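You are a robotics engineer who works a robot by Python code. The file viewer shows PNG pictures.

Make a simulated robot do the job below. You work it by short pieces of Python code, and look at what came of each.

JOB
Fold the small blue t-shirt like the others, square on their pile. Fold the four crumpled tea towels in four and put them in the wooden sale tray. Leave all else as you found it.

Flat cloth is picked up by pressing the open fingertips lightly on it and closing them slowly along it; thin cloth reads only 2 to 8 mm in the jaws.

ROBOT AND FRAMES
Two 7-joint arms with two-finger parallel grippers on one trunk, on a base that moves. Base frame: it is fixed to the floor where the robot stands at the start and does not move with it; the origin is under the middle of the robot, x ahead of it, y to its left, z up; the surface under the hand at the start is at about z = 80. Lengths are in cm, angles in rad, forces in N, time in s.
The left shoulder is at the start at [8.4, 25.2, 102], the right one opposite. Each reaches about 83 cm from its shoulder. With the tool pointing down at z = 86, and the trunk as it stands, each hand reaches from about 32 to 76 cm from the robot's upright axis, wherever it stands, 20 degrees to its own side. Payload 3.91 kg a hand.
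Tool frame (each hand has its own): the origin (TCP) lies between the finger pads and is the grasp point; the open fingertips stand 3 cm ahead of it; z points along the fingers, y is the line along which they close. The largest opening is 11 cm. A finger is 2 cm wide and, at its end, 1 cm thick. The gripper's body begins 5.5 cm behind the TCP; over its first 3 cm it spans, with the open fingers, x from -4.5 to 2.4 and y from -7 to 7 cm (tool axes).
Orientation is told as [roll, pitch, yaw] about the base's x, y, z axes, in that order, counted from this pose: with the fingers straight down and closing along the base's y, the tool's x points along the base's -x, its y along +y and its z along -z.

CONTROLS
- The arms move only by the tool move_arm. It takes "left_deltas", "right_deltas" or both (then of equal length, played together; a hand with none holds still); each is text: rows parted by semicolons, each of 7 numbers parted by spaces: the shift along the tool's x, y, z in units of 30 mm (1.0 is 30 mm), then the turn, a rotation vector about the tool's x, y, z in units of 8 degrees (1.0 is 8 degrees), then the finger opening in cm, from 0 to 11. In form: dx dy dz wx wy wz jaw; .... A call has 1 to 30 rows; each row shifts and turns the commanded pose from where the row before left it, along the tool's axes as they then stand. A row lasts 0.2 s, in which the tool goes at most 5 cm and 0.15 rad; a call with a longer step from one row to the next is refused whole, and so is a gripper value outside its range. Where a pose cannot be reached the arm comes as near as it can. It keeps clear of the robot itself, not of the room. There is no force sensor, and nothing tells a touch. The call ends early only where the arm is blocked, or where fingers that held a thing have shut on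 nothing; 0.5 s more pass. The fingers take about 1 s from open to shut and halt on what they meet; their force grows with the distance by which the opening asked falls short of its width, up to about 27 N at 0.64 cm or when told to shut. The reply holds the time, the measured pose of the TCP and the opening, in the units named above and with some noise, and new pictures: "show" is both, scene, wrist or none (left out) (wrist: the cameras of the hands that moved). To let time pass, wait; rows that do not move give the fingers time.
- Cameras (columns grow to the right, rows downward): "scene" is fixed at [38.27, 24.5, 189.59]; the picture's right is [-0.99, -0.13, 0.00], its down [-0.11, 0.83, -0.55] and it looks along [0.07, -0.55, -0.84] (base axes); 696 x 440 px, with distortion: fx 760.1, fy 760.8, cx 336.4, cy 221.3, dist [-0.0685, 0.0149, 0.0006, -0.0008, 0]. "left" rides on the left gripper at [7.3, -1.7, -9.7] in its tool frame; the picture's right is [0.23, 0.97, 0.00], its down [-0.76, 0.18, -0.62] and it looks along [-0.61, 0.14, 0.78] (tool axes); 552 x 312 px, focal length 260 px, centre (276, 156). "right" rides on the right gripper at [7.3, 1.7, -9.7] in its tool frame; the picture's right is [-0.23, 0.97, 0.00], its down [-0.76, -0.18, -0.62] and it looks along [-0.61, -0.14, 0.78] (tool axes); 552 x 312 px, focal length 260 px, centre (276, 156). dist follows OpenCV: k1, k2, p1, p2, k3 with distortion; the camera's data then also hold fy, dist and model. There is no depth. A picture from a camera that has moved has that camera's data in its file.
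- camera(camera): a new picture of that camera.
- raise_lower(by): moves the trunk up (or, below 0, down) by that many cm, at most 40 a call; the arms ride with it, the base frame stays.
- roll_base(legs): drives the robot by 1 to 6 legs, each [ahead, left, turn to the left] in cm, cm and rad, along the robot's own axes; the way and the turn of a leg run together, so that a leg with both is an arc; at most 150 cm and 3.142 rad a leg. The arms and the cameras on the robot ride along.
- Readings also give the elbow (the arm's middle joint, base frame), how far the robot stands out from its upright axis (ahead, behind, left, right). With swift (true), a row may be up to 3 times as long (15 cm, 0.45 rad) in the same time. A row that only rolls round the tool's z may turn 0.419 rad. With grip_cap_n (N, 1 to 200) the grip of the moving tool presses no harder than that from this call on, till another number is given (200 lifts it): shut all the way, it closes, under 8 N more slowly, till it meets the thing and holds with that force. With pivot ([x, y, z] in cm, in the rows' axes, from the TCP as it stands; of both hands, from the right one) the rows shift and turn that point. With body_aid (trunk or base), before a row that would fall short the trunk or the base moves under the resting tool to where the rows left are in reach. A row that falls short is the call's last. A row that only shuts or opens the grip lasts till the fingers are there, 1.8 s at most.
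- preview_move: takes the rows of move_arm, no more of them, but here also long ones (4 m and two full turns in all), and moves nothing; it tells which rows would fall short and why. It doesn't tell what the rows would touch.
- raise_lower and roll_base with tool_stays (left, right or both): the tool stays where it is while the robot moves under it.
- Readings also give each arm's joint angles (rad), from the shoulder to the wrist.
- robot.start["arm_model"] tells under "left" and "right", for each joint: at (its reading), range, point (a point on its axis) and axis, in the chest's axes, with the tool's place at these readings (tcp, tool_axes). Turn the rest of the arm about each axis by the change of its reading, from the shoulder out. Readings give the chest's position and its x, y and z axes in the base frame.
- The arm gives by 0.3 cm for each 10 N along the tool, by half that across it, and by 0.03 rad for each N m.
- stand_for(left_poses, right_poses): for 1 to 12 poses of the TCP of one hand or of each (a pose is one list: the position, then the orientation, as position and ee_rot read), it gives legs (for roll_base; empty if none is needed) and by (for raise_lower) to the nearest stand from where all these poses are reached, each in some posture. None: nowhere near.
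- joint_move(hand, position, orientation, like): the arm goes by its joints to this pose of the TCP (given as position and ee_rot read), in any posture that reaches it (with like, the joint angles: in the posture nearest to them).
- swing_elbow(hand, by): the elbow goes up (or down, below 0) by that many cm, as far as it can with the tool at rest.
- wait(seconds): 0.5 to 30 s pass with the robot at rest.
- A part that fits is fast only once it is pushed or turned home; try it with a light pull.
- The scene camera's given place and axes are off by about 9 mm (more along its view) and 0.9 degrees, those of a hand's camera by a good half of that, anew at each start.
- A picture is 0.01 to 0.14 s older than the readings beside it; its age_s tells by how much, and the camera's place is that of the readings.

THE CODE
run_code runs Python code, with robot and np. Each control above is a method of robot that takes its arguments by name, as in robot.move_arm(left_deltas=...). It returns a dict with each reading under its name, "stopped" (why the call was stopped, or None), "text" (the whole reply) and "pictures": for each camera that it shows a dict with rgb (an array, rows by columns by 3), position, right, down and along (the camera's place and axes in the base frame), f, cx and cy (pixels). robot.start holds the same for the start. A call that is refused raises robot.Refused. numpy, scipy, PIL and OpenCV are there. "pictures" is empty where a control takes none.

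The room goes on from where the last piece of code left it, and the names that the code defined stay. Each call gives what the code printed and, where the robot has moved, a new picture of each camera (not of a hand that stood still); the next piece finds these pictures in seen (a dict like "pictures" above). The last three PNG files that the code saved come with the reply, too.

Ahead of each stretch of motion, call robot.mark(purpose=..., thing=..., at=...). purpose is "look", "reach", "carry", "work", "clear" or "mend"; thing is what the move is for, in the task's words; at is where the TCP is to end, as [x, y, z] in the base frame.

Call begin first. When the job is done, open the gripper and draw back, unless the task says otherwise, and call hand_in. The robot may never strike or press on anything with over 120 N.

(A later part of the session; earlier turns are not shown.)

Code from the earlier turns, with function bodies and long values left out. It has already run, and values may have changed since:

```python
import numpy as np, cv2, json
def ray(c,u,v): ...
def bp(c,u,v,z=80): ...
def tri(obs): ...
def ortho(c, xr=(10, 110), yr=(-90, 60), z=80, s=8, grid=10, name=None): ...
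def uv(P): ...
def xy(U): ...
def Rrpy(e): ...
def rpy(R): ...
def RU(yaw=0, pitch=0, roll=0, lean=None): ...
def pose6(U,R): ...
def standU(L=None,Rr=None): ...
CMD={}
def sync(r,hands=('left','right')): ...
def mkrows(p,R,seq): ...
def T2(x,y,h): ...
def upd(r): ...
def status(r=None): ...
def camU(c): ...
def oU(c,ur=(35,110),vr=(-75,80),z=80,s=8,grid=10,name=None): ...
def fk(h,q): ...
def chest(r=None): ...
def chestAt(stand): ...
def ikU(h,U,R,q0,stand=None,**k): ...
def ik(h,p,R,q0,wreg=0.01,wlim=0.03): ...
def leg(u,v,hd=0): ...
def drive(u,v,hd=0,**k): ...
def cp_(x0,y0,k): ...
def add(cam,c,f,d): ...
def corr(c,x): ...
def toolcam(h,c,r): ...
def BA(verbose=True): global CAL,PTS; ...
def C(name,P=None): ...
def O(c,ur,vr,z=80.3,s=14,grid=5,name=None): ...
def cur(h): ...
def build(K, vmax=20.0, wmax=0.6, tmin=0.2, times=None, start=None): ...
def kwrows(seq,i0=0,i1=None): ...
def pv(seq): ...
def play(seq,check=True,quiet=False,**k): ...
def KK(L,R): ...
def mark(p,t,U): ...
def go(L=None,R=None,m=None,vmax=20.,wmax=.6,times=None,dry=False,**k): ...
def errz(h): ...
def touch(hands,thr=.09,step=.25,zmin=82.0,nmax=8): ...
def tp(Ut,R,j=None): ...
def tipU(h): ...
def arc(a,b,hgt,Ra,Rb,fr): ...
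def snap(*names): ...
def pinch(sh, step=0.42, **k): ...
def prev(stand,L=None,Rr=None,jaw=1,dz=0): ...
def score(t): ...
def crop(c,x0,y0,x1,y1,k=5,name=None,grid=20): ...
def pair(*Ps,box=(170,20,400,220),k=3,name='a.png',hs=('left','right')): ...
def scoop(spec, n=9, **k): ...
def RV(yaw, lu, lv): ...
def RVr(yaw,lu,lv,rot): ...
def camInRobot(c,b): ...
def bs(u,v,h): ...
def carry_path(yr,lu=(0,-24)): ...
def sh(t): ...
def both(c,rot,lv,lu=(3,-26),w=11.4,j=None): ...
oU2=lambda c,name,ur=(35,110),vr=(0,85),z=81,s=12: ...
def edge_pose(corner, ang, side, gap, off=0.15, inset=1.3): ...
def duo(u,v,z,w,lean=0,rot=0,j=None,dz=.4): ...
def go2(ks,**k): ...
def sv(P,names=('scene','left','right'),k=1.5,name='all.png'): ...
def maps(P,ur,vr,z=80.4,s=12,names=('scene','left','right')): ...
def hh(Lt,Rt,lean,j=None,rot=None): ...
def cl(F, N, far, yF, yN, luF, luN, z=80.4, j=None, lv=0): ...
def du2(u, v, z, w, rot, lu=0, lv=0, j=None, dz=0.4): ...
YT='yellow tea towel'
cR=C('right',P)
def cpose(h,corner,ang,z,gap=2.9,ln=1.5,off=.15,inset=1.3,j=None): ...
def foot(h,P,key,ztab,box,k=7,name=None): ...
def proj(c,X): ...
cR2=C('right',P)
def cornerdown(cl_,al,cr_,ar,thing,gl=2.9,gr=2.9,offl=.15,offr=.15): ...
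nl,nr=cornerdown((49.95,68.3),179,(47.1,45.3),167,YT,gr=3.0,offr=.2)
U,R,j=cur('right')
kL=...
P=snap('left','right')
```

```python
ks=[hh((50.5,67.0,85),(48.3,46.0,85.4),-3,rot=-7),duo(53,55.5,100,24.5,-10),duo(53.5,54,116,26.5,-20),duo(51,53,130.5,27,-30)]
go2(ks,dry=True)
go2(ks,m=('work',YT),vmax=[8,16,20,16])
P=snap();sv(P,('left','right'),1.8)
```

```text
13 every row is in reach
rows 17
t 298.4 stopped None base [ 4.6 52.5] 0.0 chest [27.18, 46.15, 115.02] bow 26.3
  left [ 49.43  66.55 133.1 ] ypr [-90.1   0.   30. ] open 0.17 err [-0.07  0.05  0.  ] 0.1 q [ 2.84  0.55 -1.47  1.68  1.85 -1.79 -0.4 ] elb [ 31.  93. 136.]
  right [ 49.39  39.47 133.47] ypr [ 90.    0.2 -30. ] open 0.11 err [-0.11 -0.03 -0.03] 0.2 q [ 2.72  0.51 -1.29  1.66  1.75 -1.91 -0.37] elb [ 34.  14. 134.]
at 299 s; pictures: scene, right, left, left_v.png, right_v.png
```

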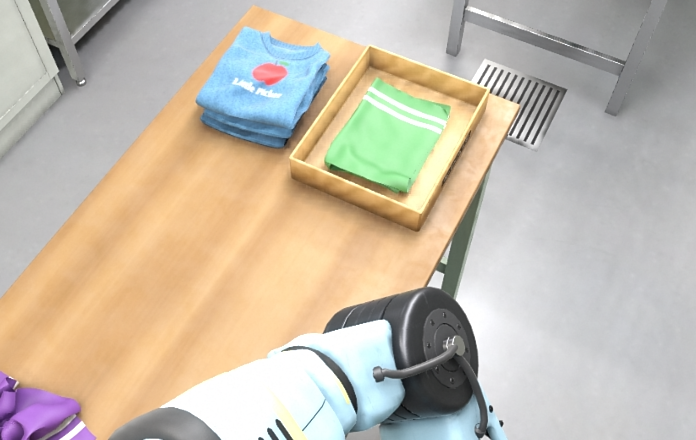

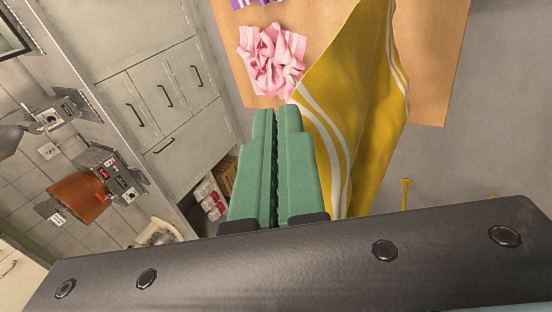

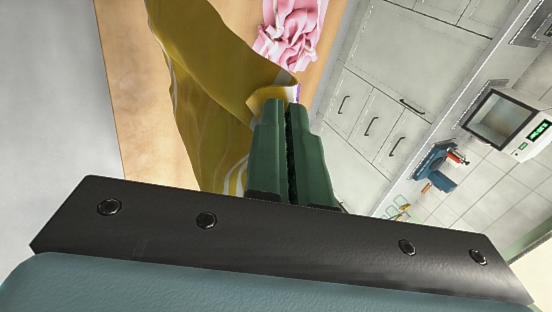

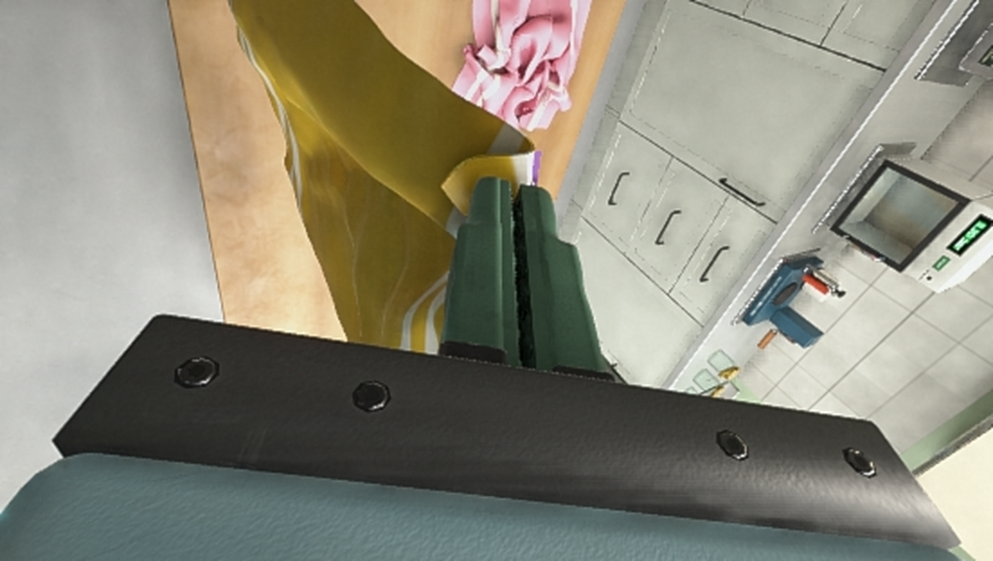

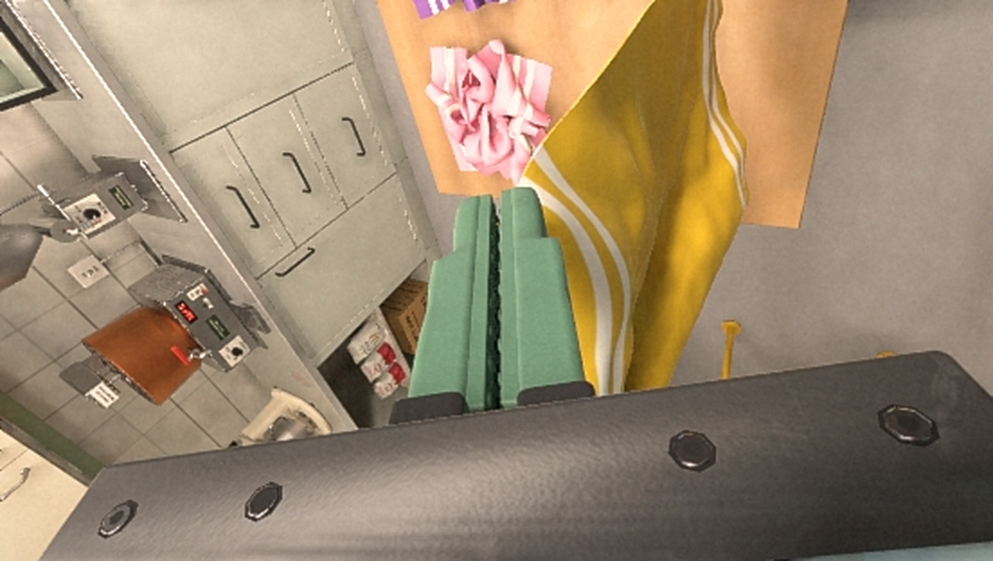

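```python
cR3=C('right',P);cL3=C('left',P)
print(tri([(cR,310,209),(cR2,441,197),(cR3,406,181)]))
print(bp(cR3,406,181,0),bp(cR,310,209,0),bp(cR3,491,197,0),bp(cR,383,198,0))
for z in(84,86,88,90): print(z,bp(cR3,413,113,z).round(1),bp(cL3,130,8,z).round(1),bp(cR3,400,0,z).round(1))
crop(P['right'],270,0,450,230,4,'c1.png');crop(P['left'],120,0,320,200,4,'c2.png')
```

```text
(array([46.18299293, 67.75335802, 89.02958167]), [4.865742069844548, 10.726154048030539, 11.306746944326859])
[ 57.50555747 171.73660468   0.        ] [5.75791453e+01 1.71329761e+02 1.42108547e-14] [ 12.02545862 171.44557011   0.        ] [ 11.18495316 171.05216473   0.        ]
84 [49.3 67.1 84. ] [48.8 59.8 84. ] [53.3 44.1 84. ]
86 [49.1 65.8 86. ] [48.6 60.3 86. ] [53.  43.7 86. ]
88 [48.9 64.6 88. ] [48.4 60.8 88. ] [52.6 43.3 88. ]
90 [48.7 63.4 90. ] [48.2 61.2 90. ] [52.3 42.9 90. ]
at 299 s; pictures: c1.png, c2.png
```

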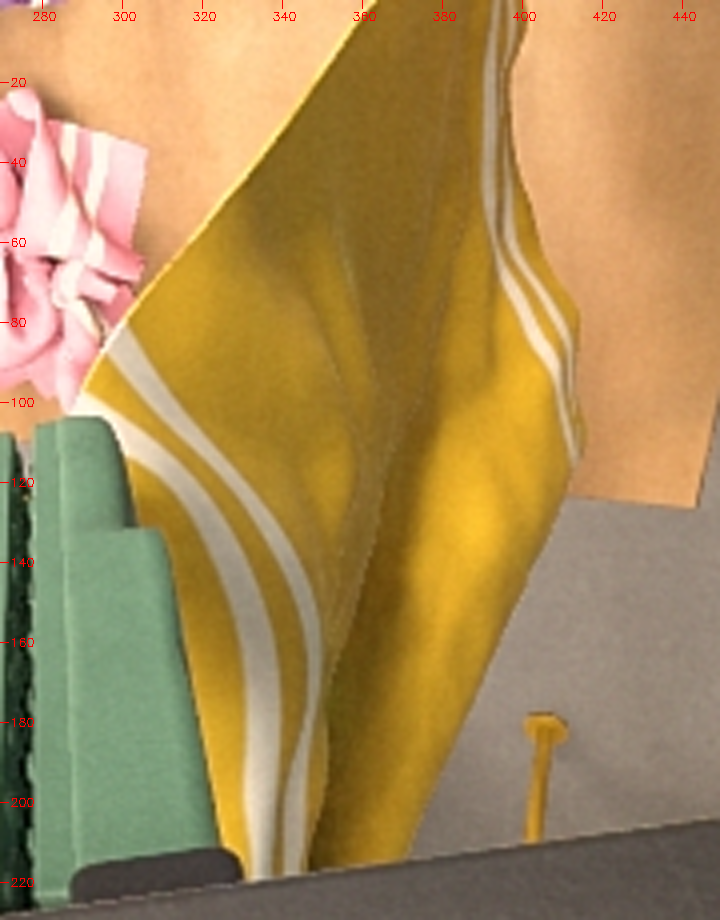

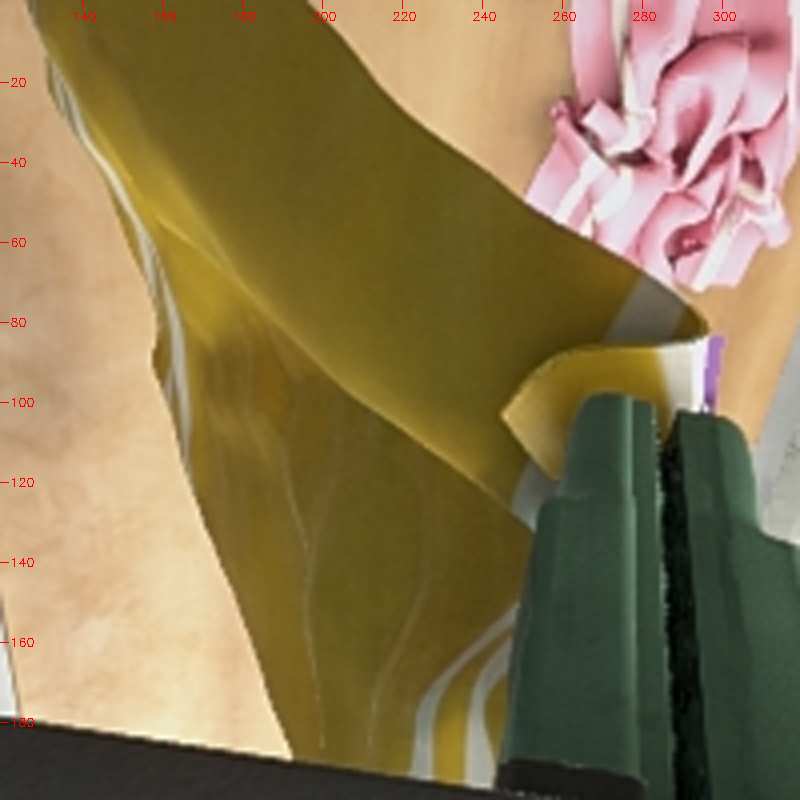

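```python
mark('carry',YT,(52,4,133))
r=drive(7,-9,0)
P=snap();sv(P,k=1.6)
```

```text
t 305.1 stopped None base [ 6.7 -9.1] -0.2 chest [7.39, -12.46, 115.06] bow 26.3
  left [ 51.67   4.75 133.08] ypr [-90.1  -0.1  30. ] open 0.17 err [0. 0. 0.] 0.0 q [ 2.84  0.56 -1.47  1.68  1.85 -1.78 -0.4 ] elb [ 34.  31. 136.]
  right [ 51.62 -22.4  133.44] ypr [ 89.9   0.2 -30. ] open 0.11 err [0. 0. 0.] 0.0 q [ 2.71  0.51 -1.29  1.66  1.75 -1.91 -0.37] elb [ 36. -48. 134.]
at 305 s; pictures: scene, right, left, scene_v.png, left_v.png, right_v.png
```

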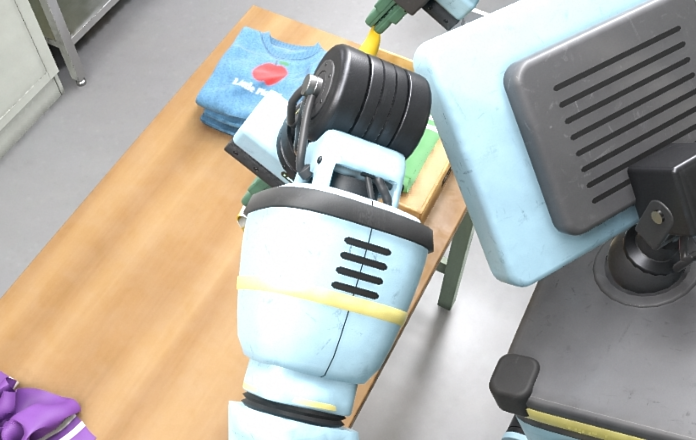

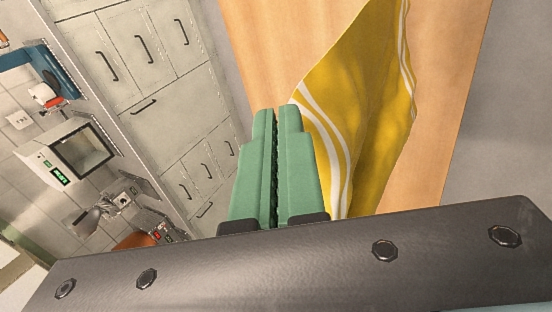

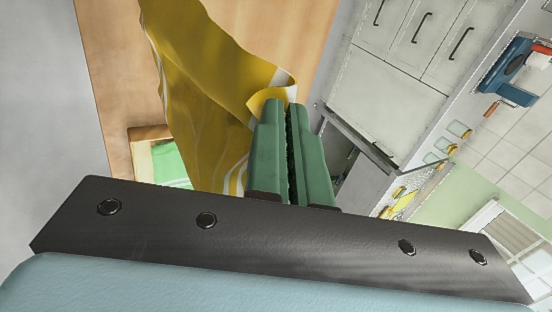

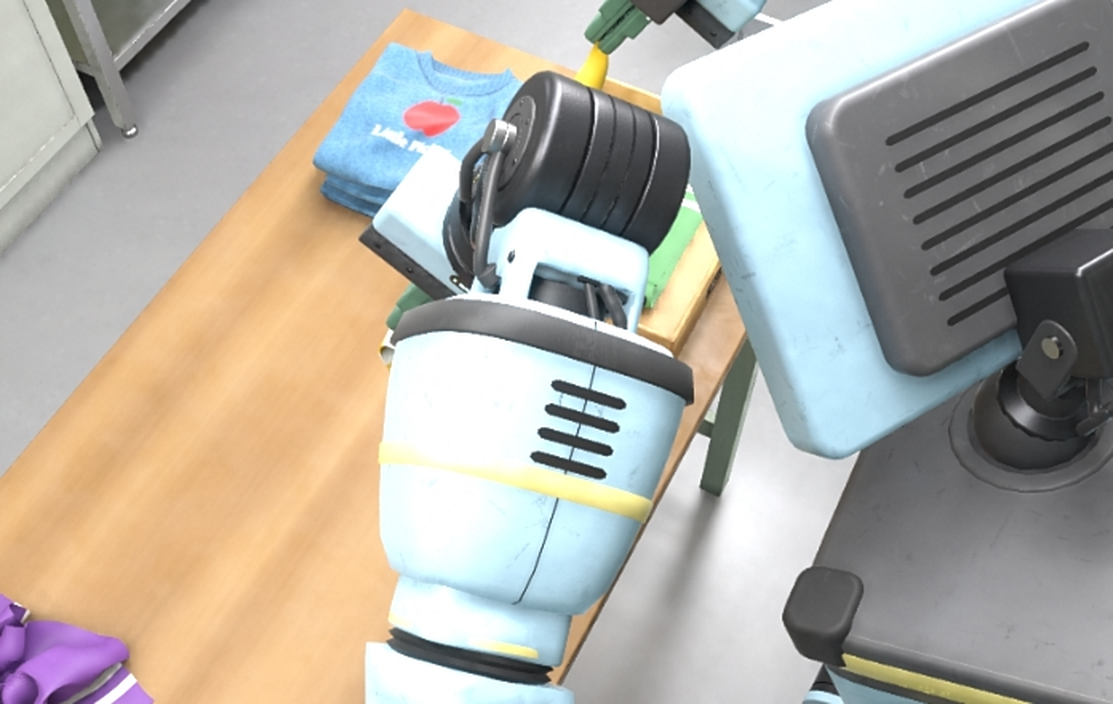

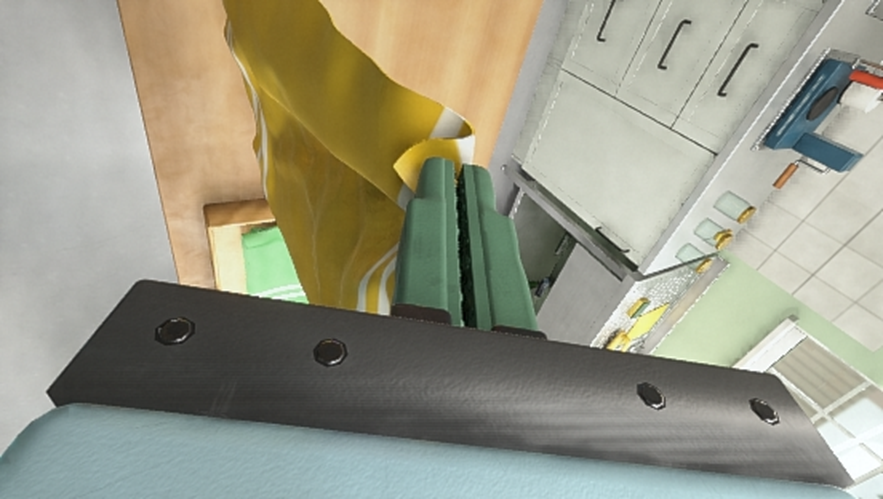

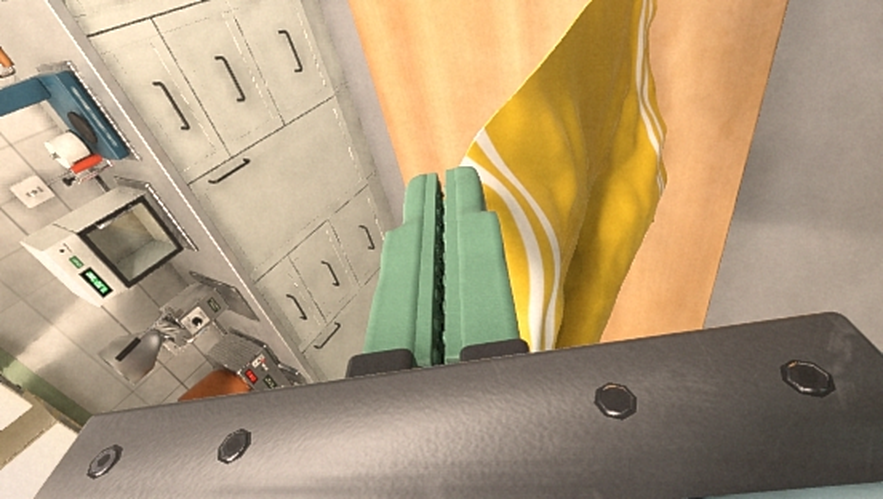

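```python
cR3=C('right',P);cL3=C('left',P)
# stripe curves in both pictures -> 3D by epipolar matching
def curve3(cA,ptsA,cB,ptsB):
    B=np.array(ptsB,float);t=np.linspace(0,len(B)-1,200);Bd=np.c_[np.interp(t,range(len(B)),B[:,0]),np.interp(t,range(len(B)),B[:,1])]
    for a in ptsA:
        rs=[tri([(cA,*a),(cB,*b)]) for b in Bd];i=int(np.argmin([r[1][0] for r in rs]));print(a,Bd[i].round(0),rs[i][0].round(1),round(rs[i][1][0],2))
def atv(c,x,y,v):
    d=ray(c,x,y);return c['position']+d*(v-c['position'][1])/d[1]
for v in(-15,-12,-9,-6,-3): print(v,atv(cR3,336,190,v).round(1),atv(cR3,334,165,v).round(1),atv(cL3,237,185,v).round(1))
print(tipU('left'),tipU('right'))
print(proj(cR3,tipU('left')),proj(cL3,tipU('right')))
crop(P['right'],270,50,430,230,5,'c1.png');crop(P['left'],170,40,320,210,5,'c2.png')
```

```text
-15 [ 51.4 -15.  128.3] [ 52.5 -15.  125.8] [ 58.6 -15.  118.4]
-12 [ 52.6 -12.  125.7] [ 53.9 -12.  122.7] [ 57.1 -12.  120.9]
-9 [ 53.8  -9.  123.2] [ 55.4  -9.  119.6] [ 55.6  -9.  123.4]
-6 [ 55.   -6.  120.6] [ 56.8  -6.  116.5] [ 54.1  -6.  125.8]
-3 [ 56.2  -3.  118.1] [ 58.2  -3.  113.4] [ 52.6  -3.  128.3]
[ 53.16760787   4.74136272 130.48253103] [ 53.11851602 -22.41228982 130.84104688]
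[329.13870647 316.19182745] [228.15570443 309.2091831 ]
at 305 s; pictures: c1.png, c2.png
```

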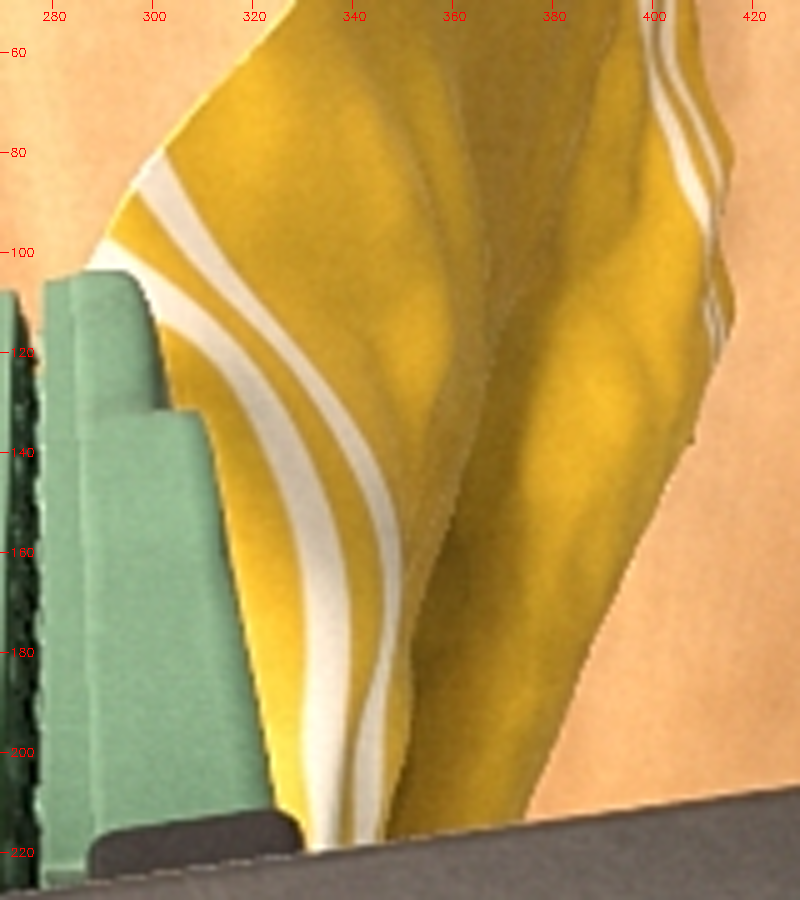

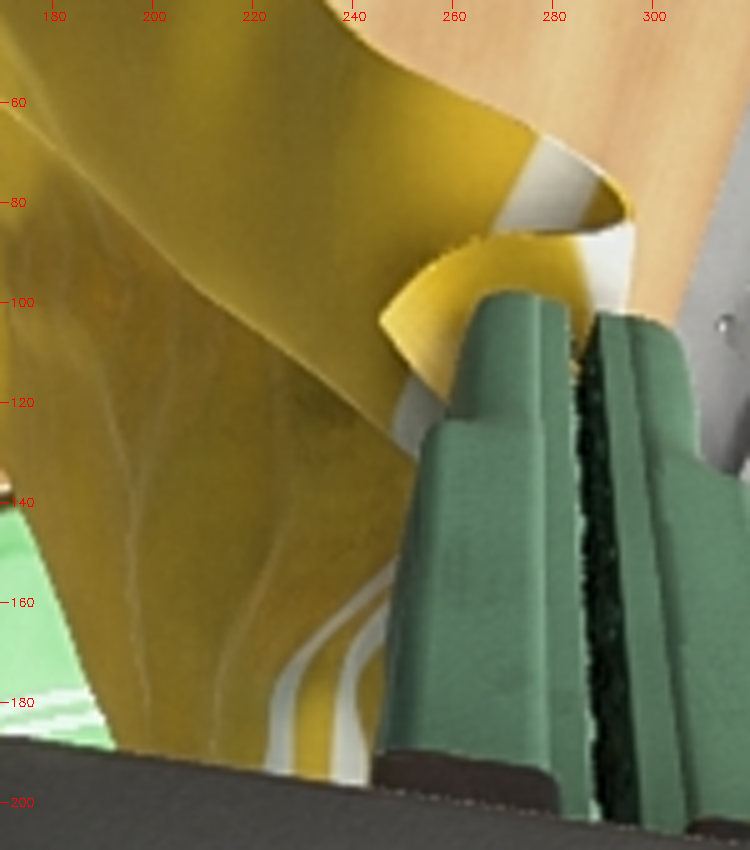

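```python
ks=[duo(50.5,-8.8,125.5,28.4,-30),duo(57.5,-8.8,120,28.7,-26),duo(69,-8.8,109.5,28.7,-18)]
go2(ks,m=('work',YT),vmax=[9,12,13])
P=snap();maps(P,(42,85),(-35,15),80.3,14)
```

```text
rows 13
t 308.7 stopped None base [ 6.7 -9.1] -0.2 chest [7.4, -12.45, 115.07] bow 26.3
  left [ 68.03   5.52 112.35] ypr [-90.2   0.1  18.1] open 0.17 err [-0.04 -0.03 -0.  ] 0.3 q [ 2.42  0.47 -1.68  1.41  1.64 -1.51 -0.64] elb [ 42.  28. 126.]
  right [ 68.01 -23.06 112.74] ypr [ 90.2  -0.3 -18.2] open 0.11 err [-0.06  0.09 -0.01] 0.4 q [ 2.3   0.45 -1.48  1.4   1.52 -1.62 -0.63] elb [ 43. -46. 123.]
at 309 s; pictures: scene, right, left, o_scene.png, o_left.png, o_right.png
```

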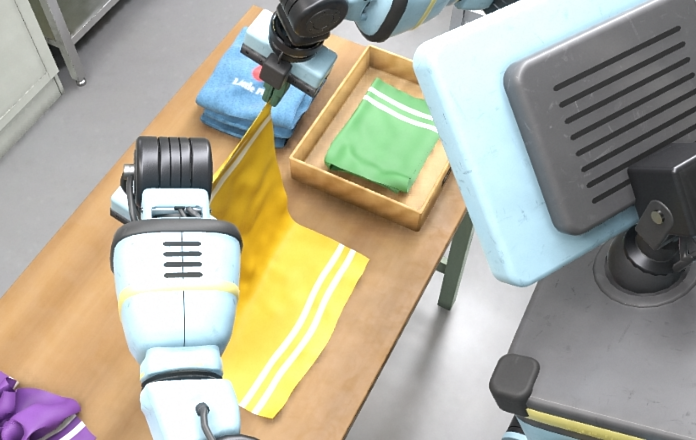

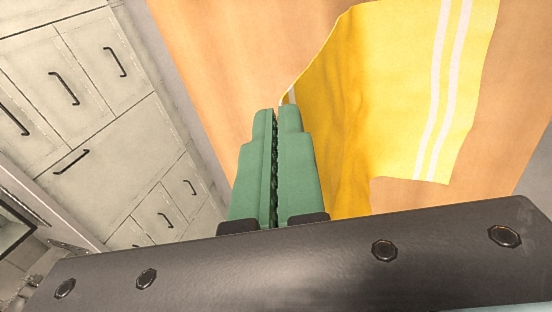

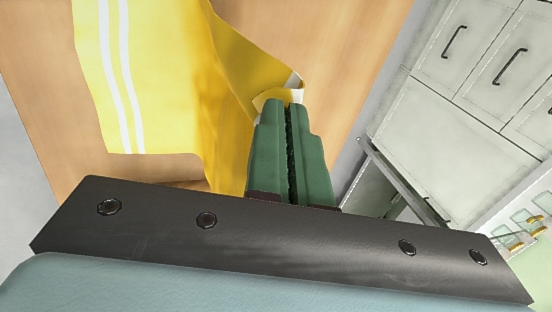

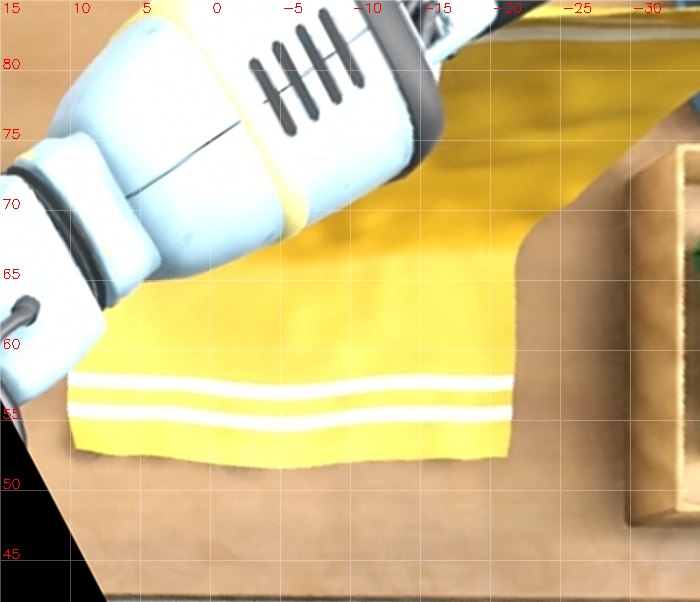

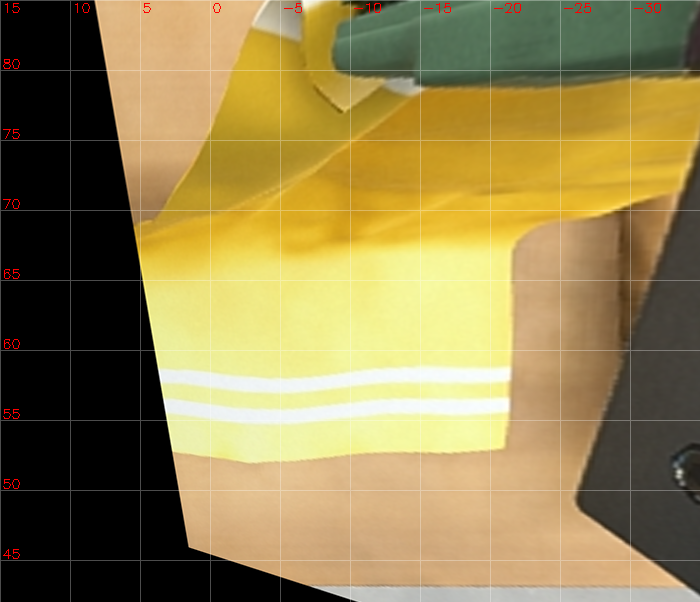

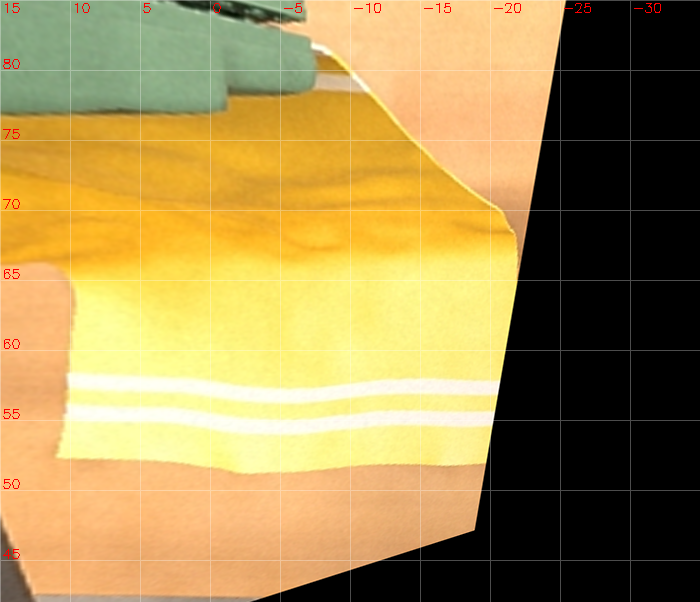

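```python
def h2(Lt,Rt,ll,lr,j=None,rot=None):
    Lt=np.array(Lt,float);Rt=np.array(Rt,float)
    if rot is None: rot=np.degrees(np.arctan2(-(Lt[0]-Rt[0]),Lt[1]-Rt[1]))
    return tp(Lt,RVr(-90,ll,0,rot),j),tp(Rt,RVr(90,lr,0,rot),j)
def zkeys(uf,v,L,le,vend=None):
    vend=vend or v;z0=(80.35,80.75)
    def K(fn,w,ln):
        p=[fn(uf[i],L[i]) for i in(0,1)]
        return h2(*[(p[i][0],v[i]+(vend[i]-v[i])*w,z0[i]+p[i][1]) for i in(0,1)],*[-14+(le[i]+14)*ln for i in(0,1)])
    return [K(lambda f,l:(f+.7,l+.15),0,0),K(lambda f,l:(f-7,l-7),.35,.3),K(lambda f,l:(f-l+6.7,7),.7,.6),K(lambda f,l:(f-l+2.6,4.65),.9,.85),
            K(lambda f,l:(f-l+1.1,2.85),1,.95),K(lambda f,l:(f-l+.35,1.55),1,1)]
Z=zkeys((75.2,75.1),(7.0,-21.6),(19.8,20.45),(8,-25))
go2(Z,dry=True)
go2(Z[:1],m=('work',YT),vmax=10)
go2(Z[1:4],m=('work',YT),vmax=[10,12,8])
P=snap();maps(P,(42,85),(-35,15),80.4,14,names=('scene',));sv(P,('left','right'),1.8)
```

```text
12 every row is in reach
rows 6
t 312.3 stopped None base [ 6.7 -9.1] -0.2 chest [7.37, -12.44, 115.09] bow 26.3
  left [ 75.2    7.06 103.18] ypr [-90.2  -0.2  14. ] open 0.17 err [ 0.03  0.05 -0.03] 0.2 q [ 2.22  0.34 -1.7   1.03  1.6  -1.42 -0.88] elb [ 45.  24. 120.]
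  right [ 75.06 -21.52 104.28] ypr [ 89.8  -0.3 -14.1] open 0.11 err [-0.01  0.08  0.02] 0.4 q [ 2.17  0.25 -1.54  0.97  1.49 -1.51 -0.84] elb [ 46. -40. 119.]
rows 13
t 315.5 stopped None base [ 6.7 -9.1] -0.2 chest [7.39, -12.43, 115.14] bow 26.3
  left [58.24  7.04 88.04] ypr [-91.4   0.1  -4.8] open 0.17 err [-0.    0.05  0.05] 0.2 q [ 2.06  0.57 -1.83  1.64  1.65 -1.37 -0.55] elb [ 43.  32. 114.]
  right [ 56.06 -21.46  88.14] ypr [ 88.5  -0.2 -22.9] open 0.11 err [ 0.    0.11 -0.01] 0.5 q [ 1.94  0.61 -1.74  2.03  1.   -1.38 -0.03] elb [ 42. -51. 111.]
at 316 s; pictures: scene, right, left, o_scene.png, left_v.png, right_v.png
```

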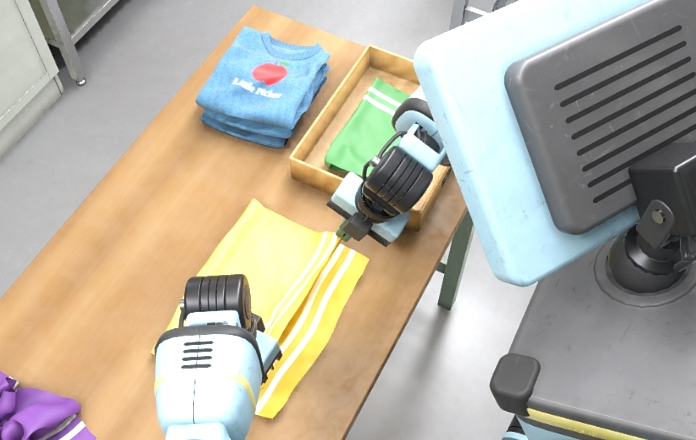

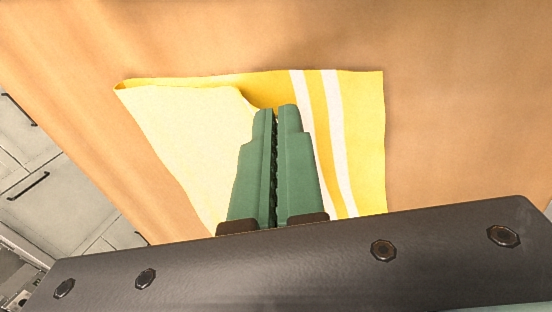

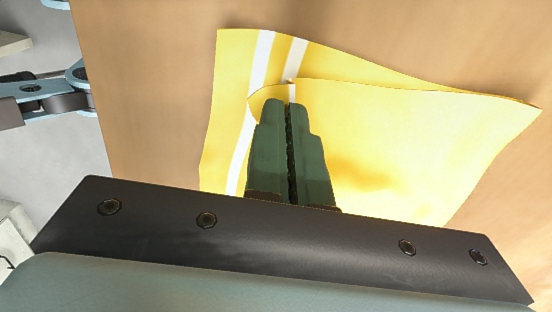

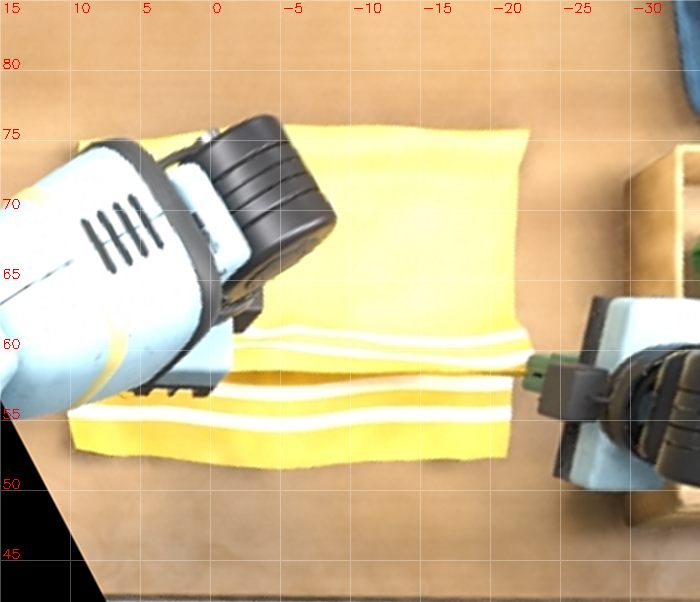

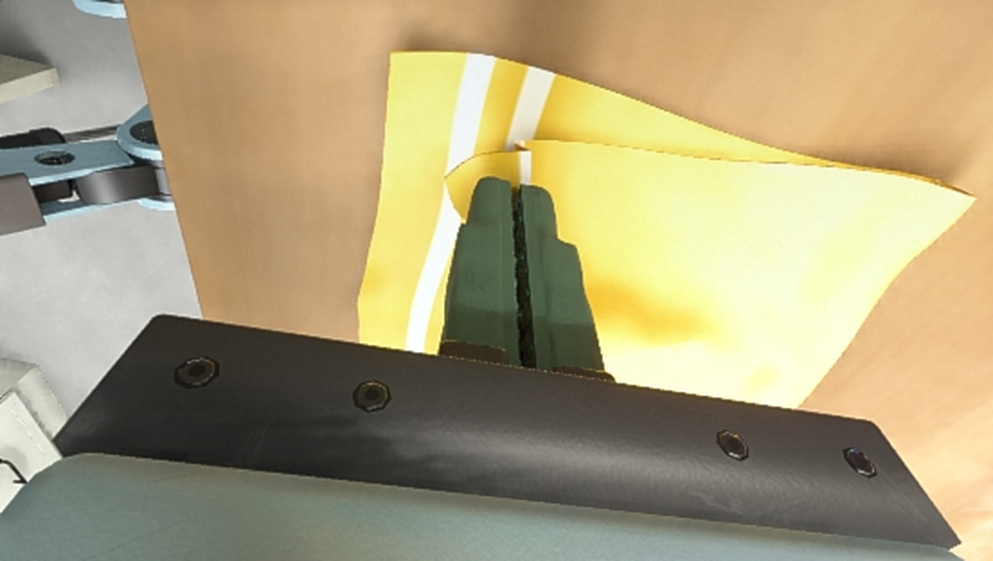

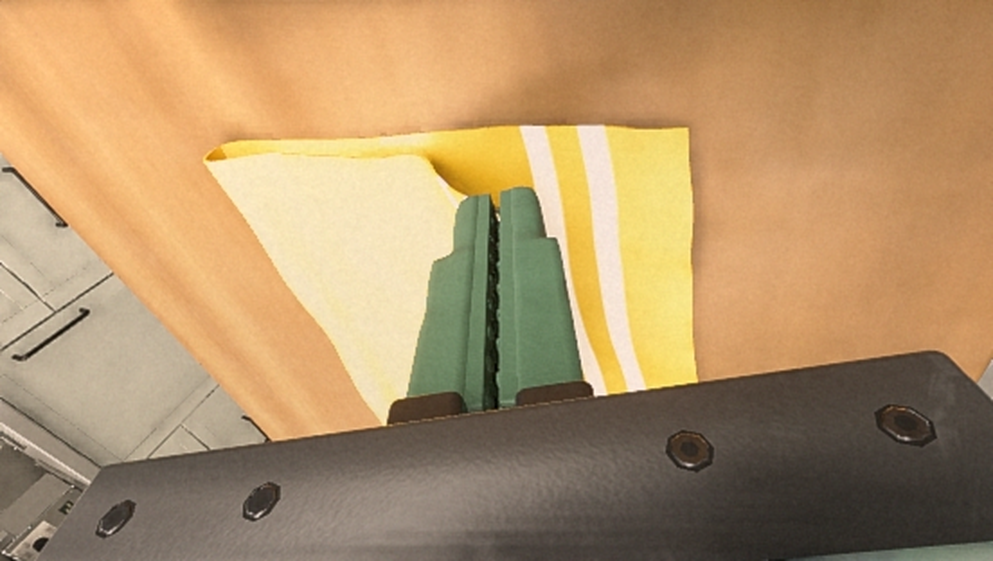

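```python
maps(P,(48,80),(-26,14),80.4,18,names=('left','right'))
cL=C('left',P);cR=C('right',P);cS=C('scene',P)
for z in(82,83,84,85): print(z,bp(cL,291,78,z).round(1),bp(cL,247,98,z).round(1),'|',bp(cR,240,92,z).round(1),bp(cS,328,231,z).round(1),bp(cS,335,234,z).round(1))
print(tipU('left'),tipU('right'))
crop(P['scene'],290,200,390,280,8,'c1.png')
```

```text
82 [58.2  8.2 82. ] [55.6  6.2 82. ] | [ 61.4 -21.6  82. ] [ 60.4 -21.9  82. ] [ 59.1 -21.9  82. ]
83 [58.2  8.6 83. ] [55.7  6.7 83. ] | [ 60.7 -22.1  83. ] [ 60.1 -21.4  83. ] [ 58.8 -21.4  83. ]
84 [58.1  9.  84. ] [55.8  7.2 84. ] | [ 59.9 -22.6  84. ] [ 59.8 -20.8  84. ] [ 58.5 -20.8  84. ]
85 [58.1  9.4 85. ] [56.   7.7 85. ] | [ 59.1 -23.   85. ] [ 59.5 -20.3  85. ] [ 58.2 -20.3  85. ]
[58.  7. 85.] [ 57.25 -21.6   85.4 ]
at 316 s; pictures: o_left.png, o_right.png, c1.png
```

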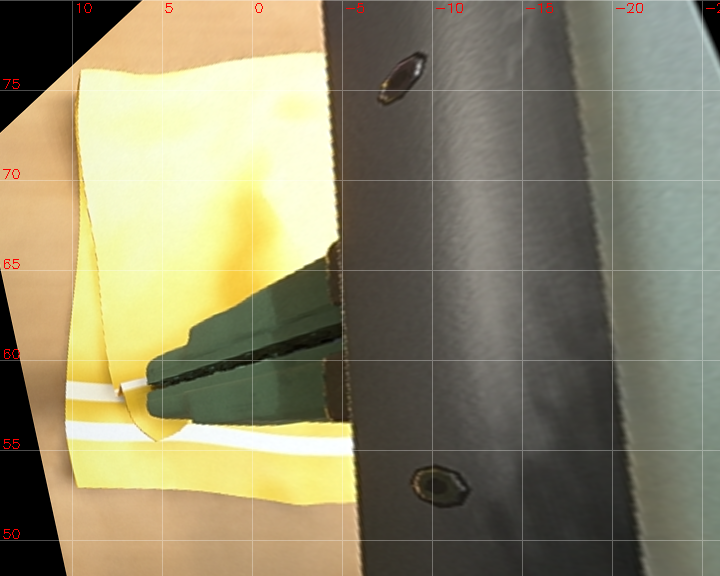

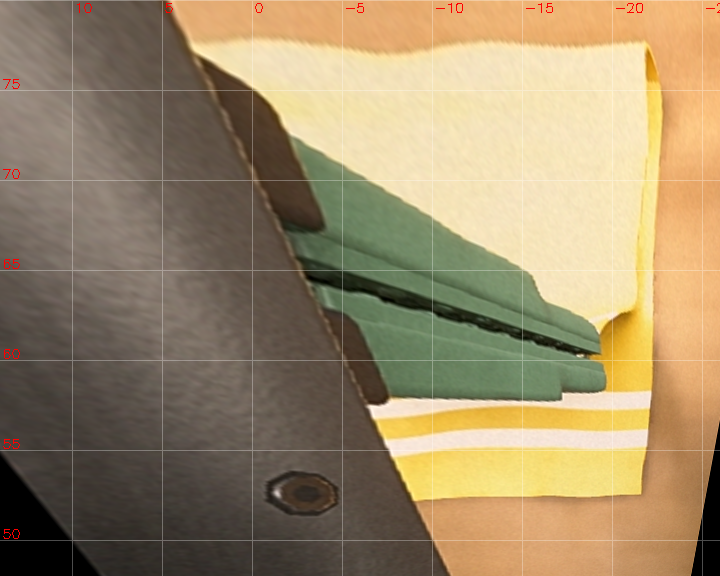

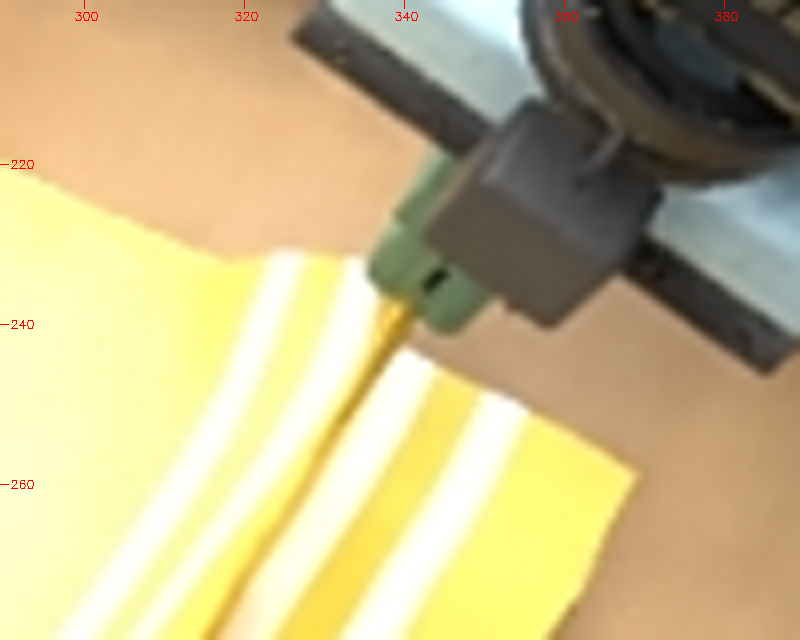

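```python
Z=zkeys((75.2,75.1),(7.0,-21.6),(19.8,20.45),(8,-25),vend=(7.4,-21.25))
go2(Z[4:],m=('work',YT),vmax=5)
a=tipU('left');b=tipU('right')
rel=[h2(a+[-.3,0,.1],b+[-.4,0,.1],8,-22,1.4),h2(a+[-.9,0,.6],b+[-1.1,0,.5],6,-18,3.2),h2(a+[-2.5,0,3.8],b+[-2.8,0,3.8],0,-14,3.6)]
F=(73.0,-6.0);N=(54.8,-5.8)
hi=cl(F,N,'left',-180,0,-9,-12,89,3.6)
mid=(tp((63,3,91),RVr(-135,-6,0,0),3.6),tp((53,-15.5,90),RVr(48,-13,0,0),3.6))
go2(rel+[mid,hi],dry=True)
go2(rel[:2],m=('clear',YT),times=[.4,.4])
go2(rel[2:]+[mid,hi],m=('reach',YT),vmax=[9,18,18],wmax=.7)
P=snap();maps(P,(45,82),(-28,16),80.45,16)
```

```text
rows 4
t 316.8 stopped None base [ 6.7 -9.1] -0.2 chest [7.43, -12.46, 114.96] bow 26.4
  left [56.14  7.4  84.92] ypr [-91.4  -0.1  -7.7] open 0.17 err [-0.03  0.01  0.05] 0.3 q [ 2.    0.59 -1.84  1.67  1.64 -1.35 -0.53] elb [ 42.  32. 112.]
  right [ 53.68 -21.15  85.01] ypr [ 88.5   0.  -25.1] open 0.11 err [-0.05  0.07 -0.01] 0.1 q [ 1.9   0.6  -1.81  2.1   0.86 -1.38  0.09] elb [ 42. -51. 109.]
17 every row is in reach
rows 4
t 318.3 stopped None base [ 6.7 -9.1] -0.2 chest [7.43, -12.46, 115.0] bow 26.4
  left [55.15  7.37 85.58] ypr [-91.9   0.   -6. ] open 3.16 err [-0.01 -0.02  0.1 ] 0.0 q [ 2.03  0.61 -1.86  1.74  1.62 -1.33 -0.49] elb [ 42.  33. 113.]
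  right [ 52.97 -21.13  85.64] ypr [ 88.4   0.1 -18.2] open 3.22 err [-0.    0.09 -0.01] 0.4 q [ 1.91  0.6  -1.77  2.07  1.03 -1.38  0.01] elb [ 42. -51. 110.]
rows 14
t 321.5 stopped None base [ 6.7 -9.1] -0.2 chest [7.44, -12.45, 115.0] bow 26.4
  left [72.51 -5.96 91.96] ypr [ 1.793e+02  9.000e+00 -1.000e-01] open 3.58 err [-0.02  0.04 -0.  ] 0.1 q [ 2.04  0.04 -1.74  0.86  1.57 -1.35 -2.31] elb [ 47.  14. 114.]
  right [54.11 -5.66 92.32] ypr [ -0.8 -11.9   0. ] open 3.61 err [-0.06  0.14 -0.01] 0.2 q [ 1.88  0.14 -1.5   1.69  1.22 -1.63  1.54] elb [ 46. -36. 109.]
at 322 s; pictures: scene, right, left, o_scene.png, o_left.png, o_right.png
```

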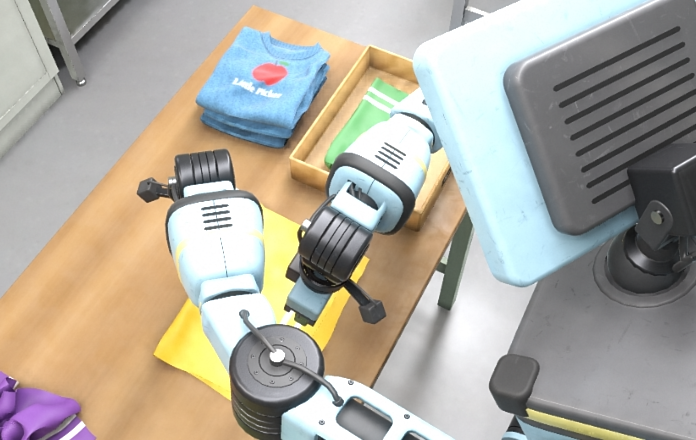

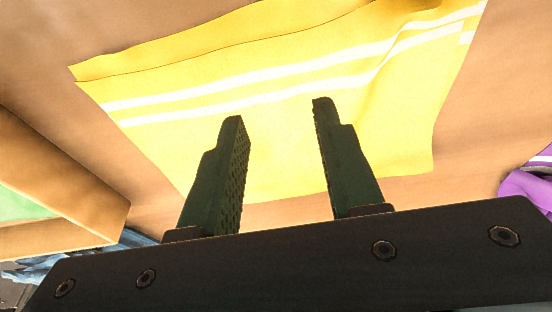

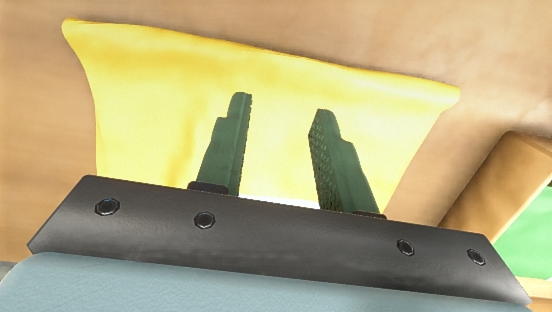

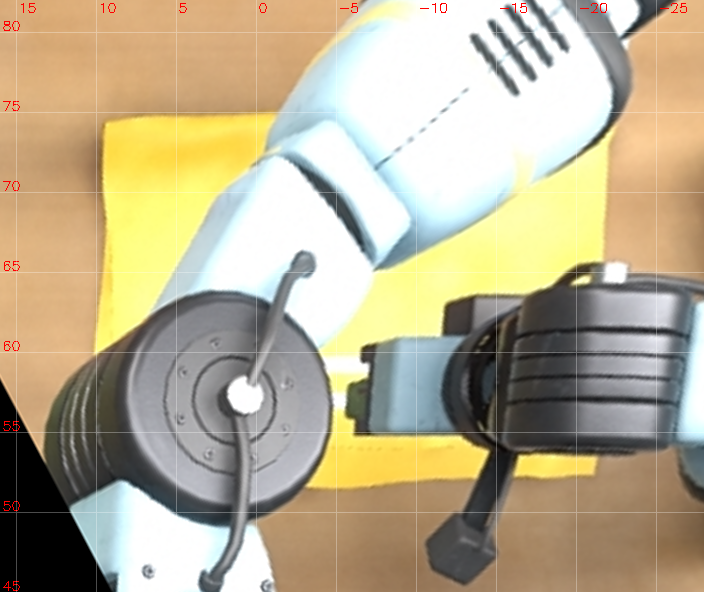

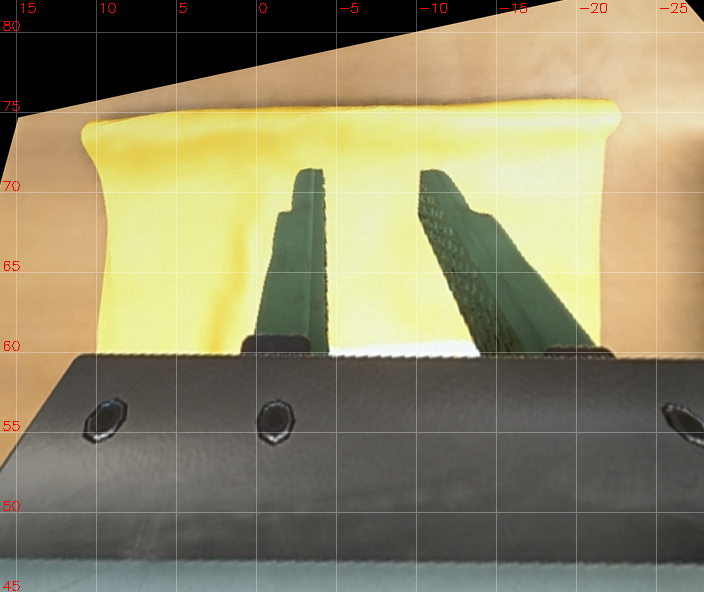

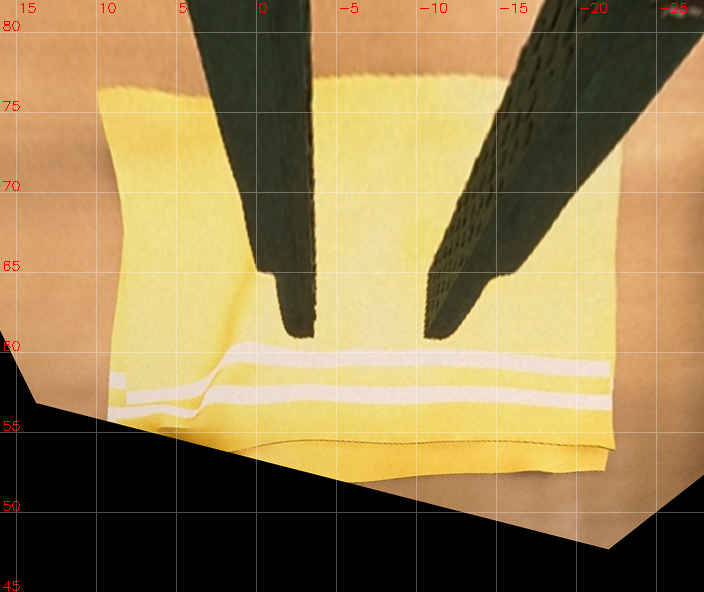

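```python
crop(P['right'],330,0,510,110,5,'c1.png');crop(P['right'],50,0,330,140,3,'c2.png');crop(P['scene'],240,280,340,430,5,'c3.png')
```

```text
at 322 s; pictures: c1.png, c2.png, c3.png
```

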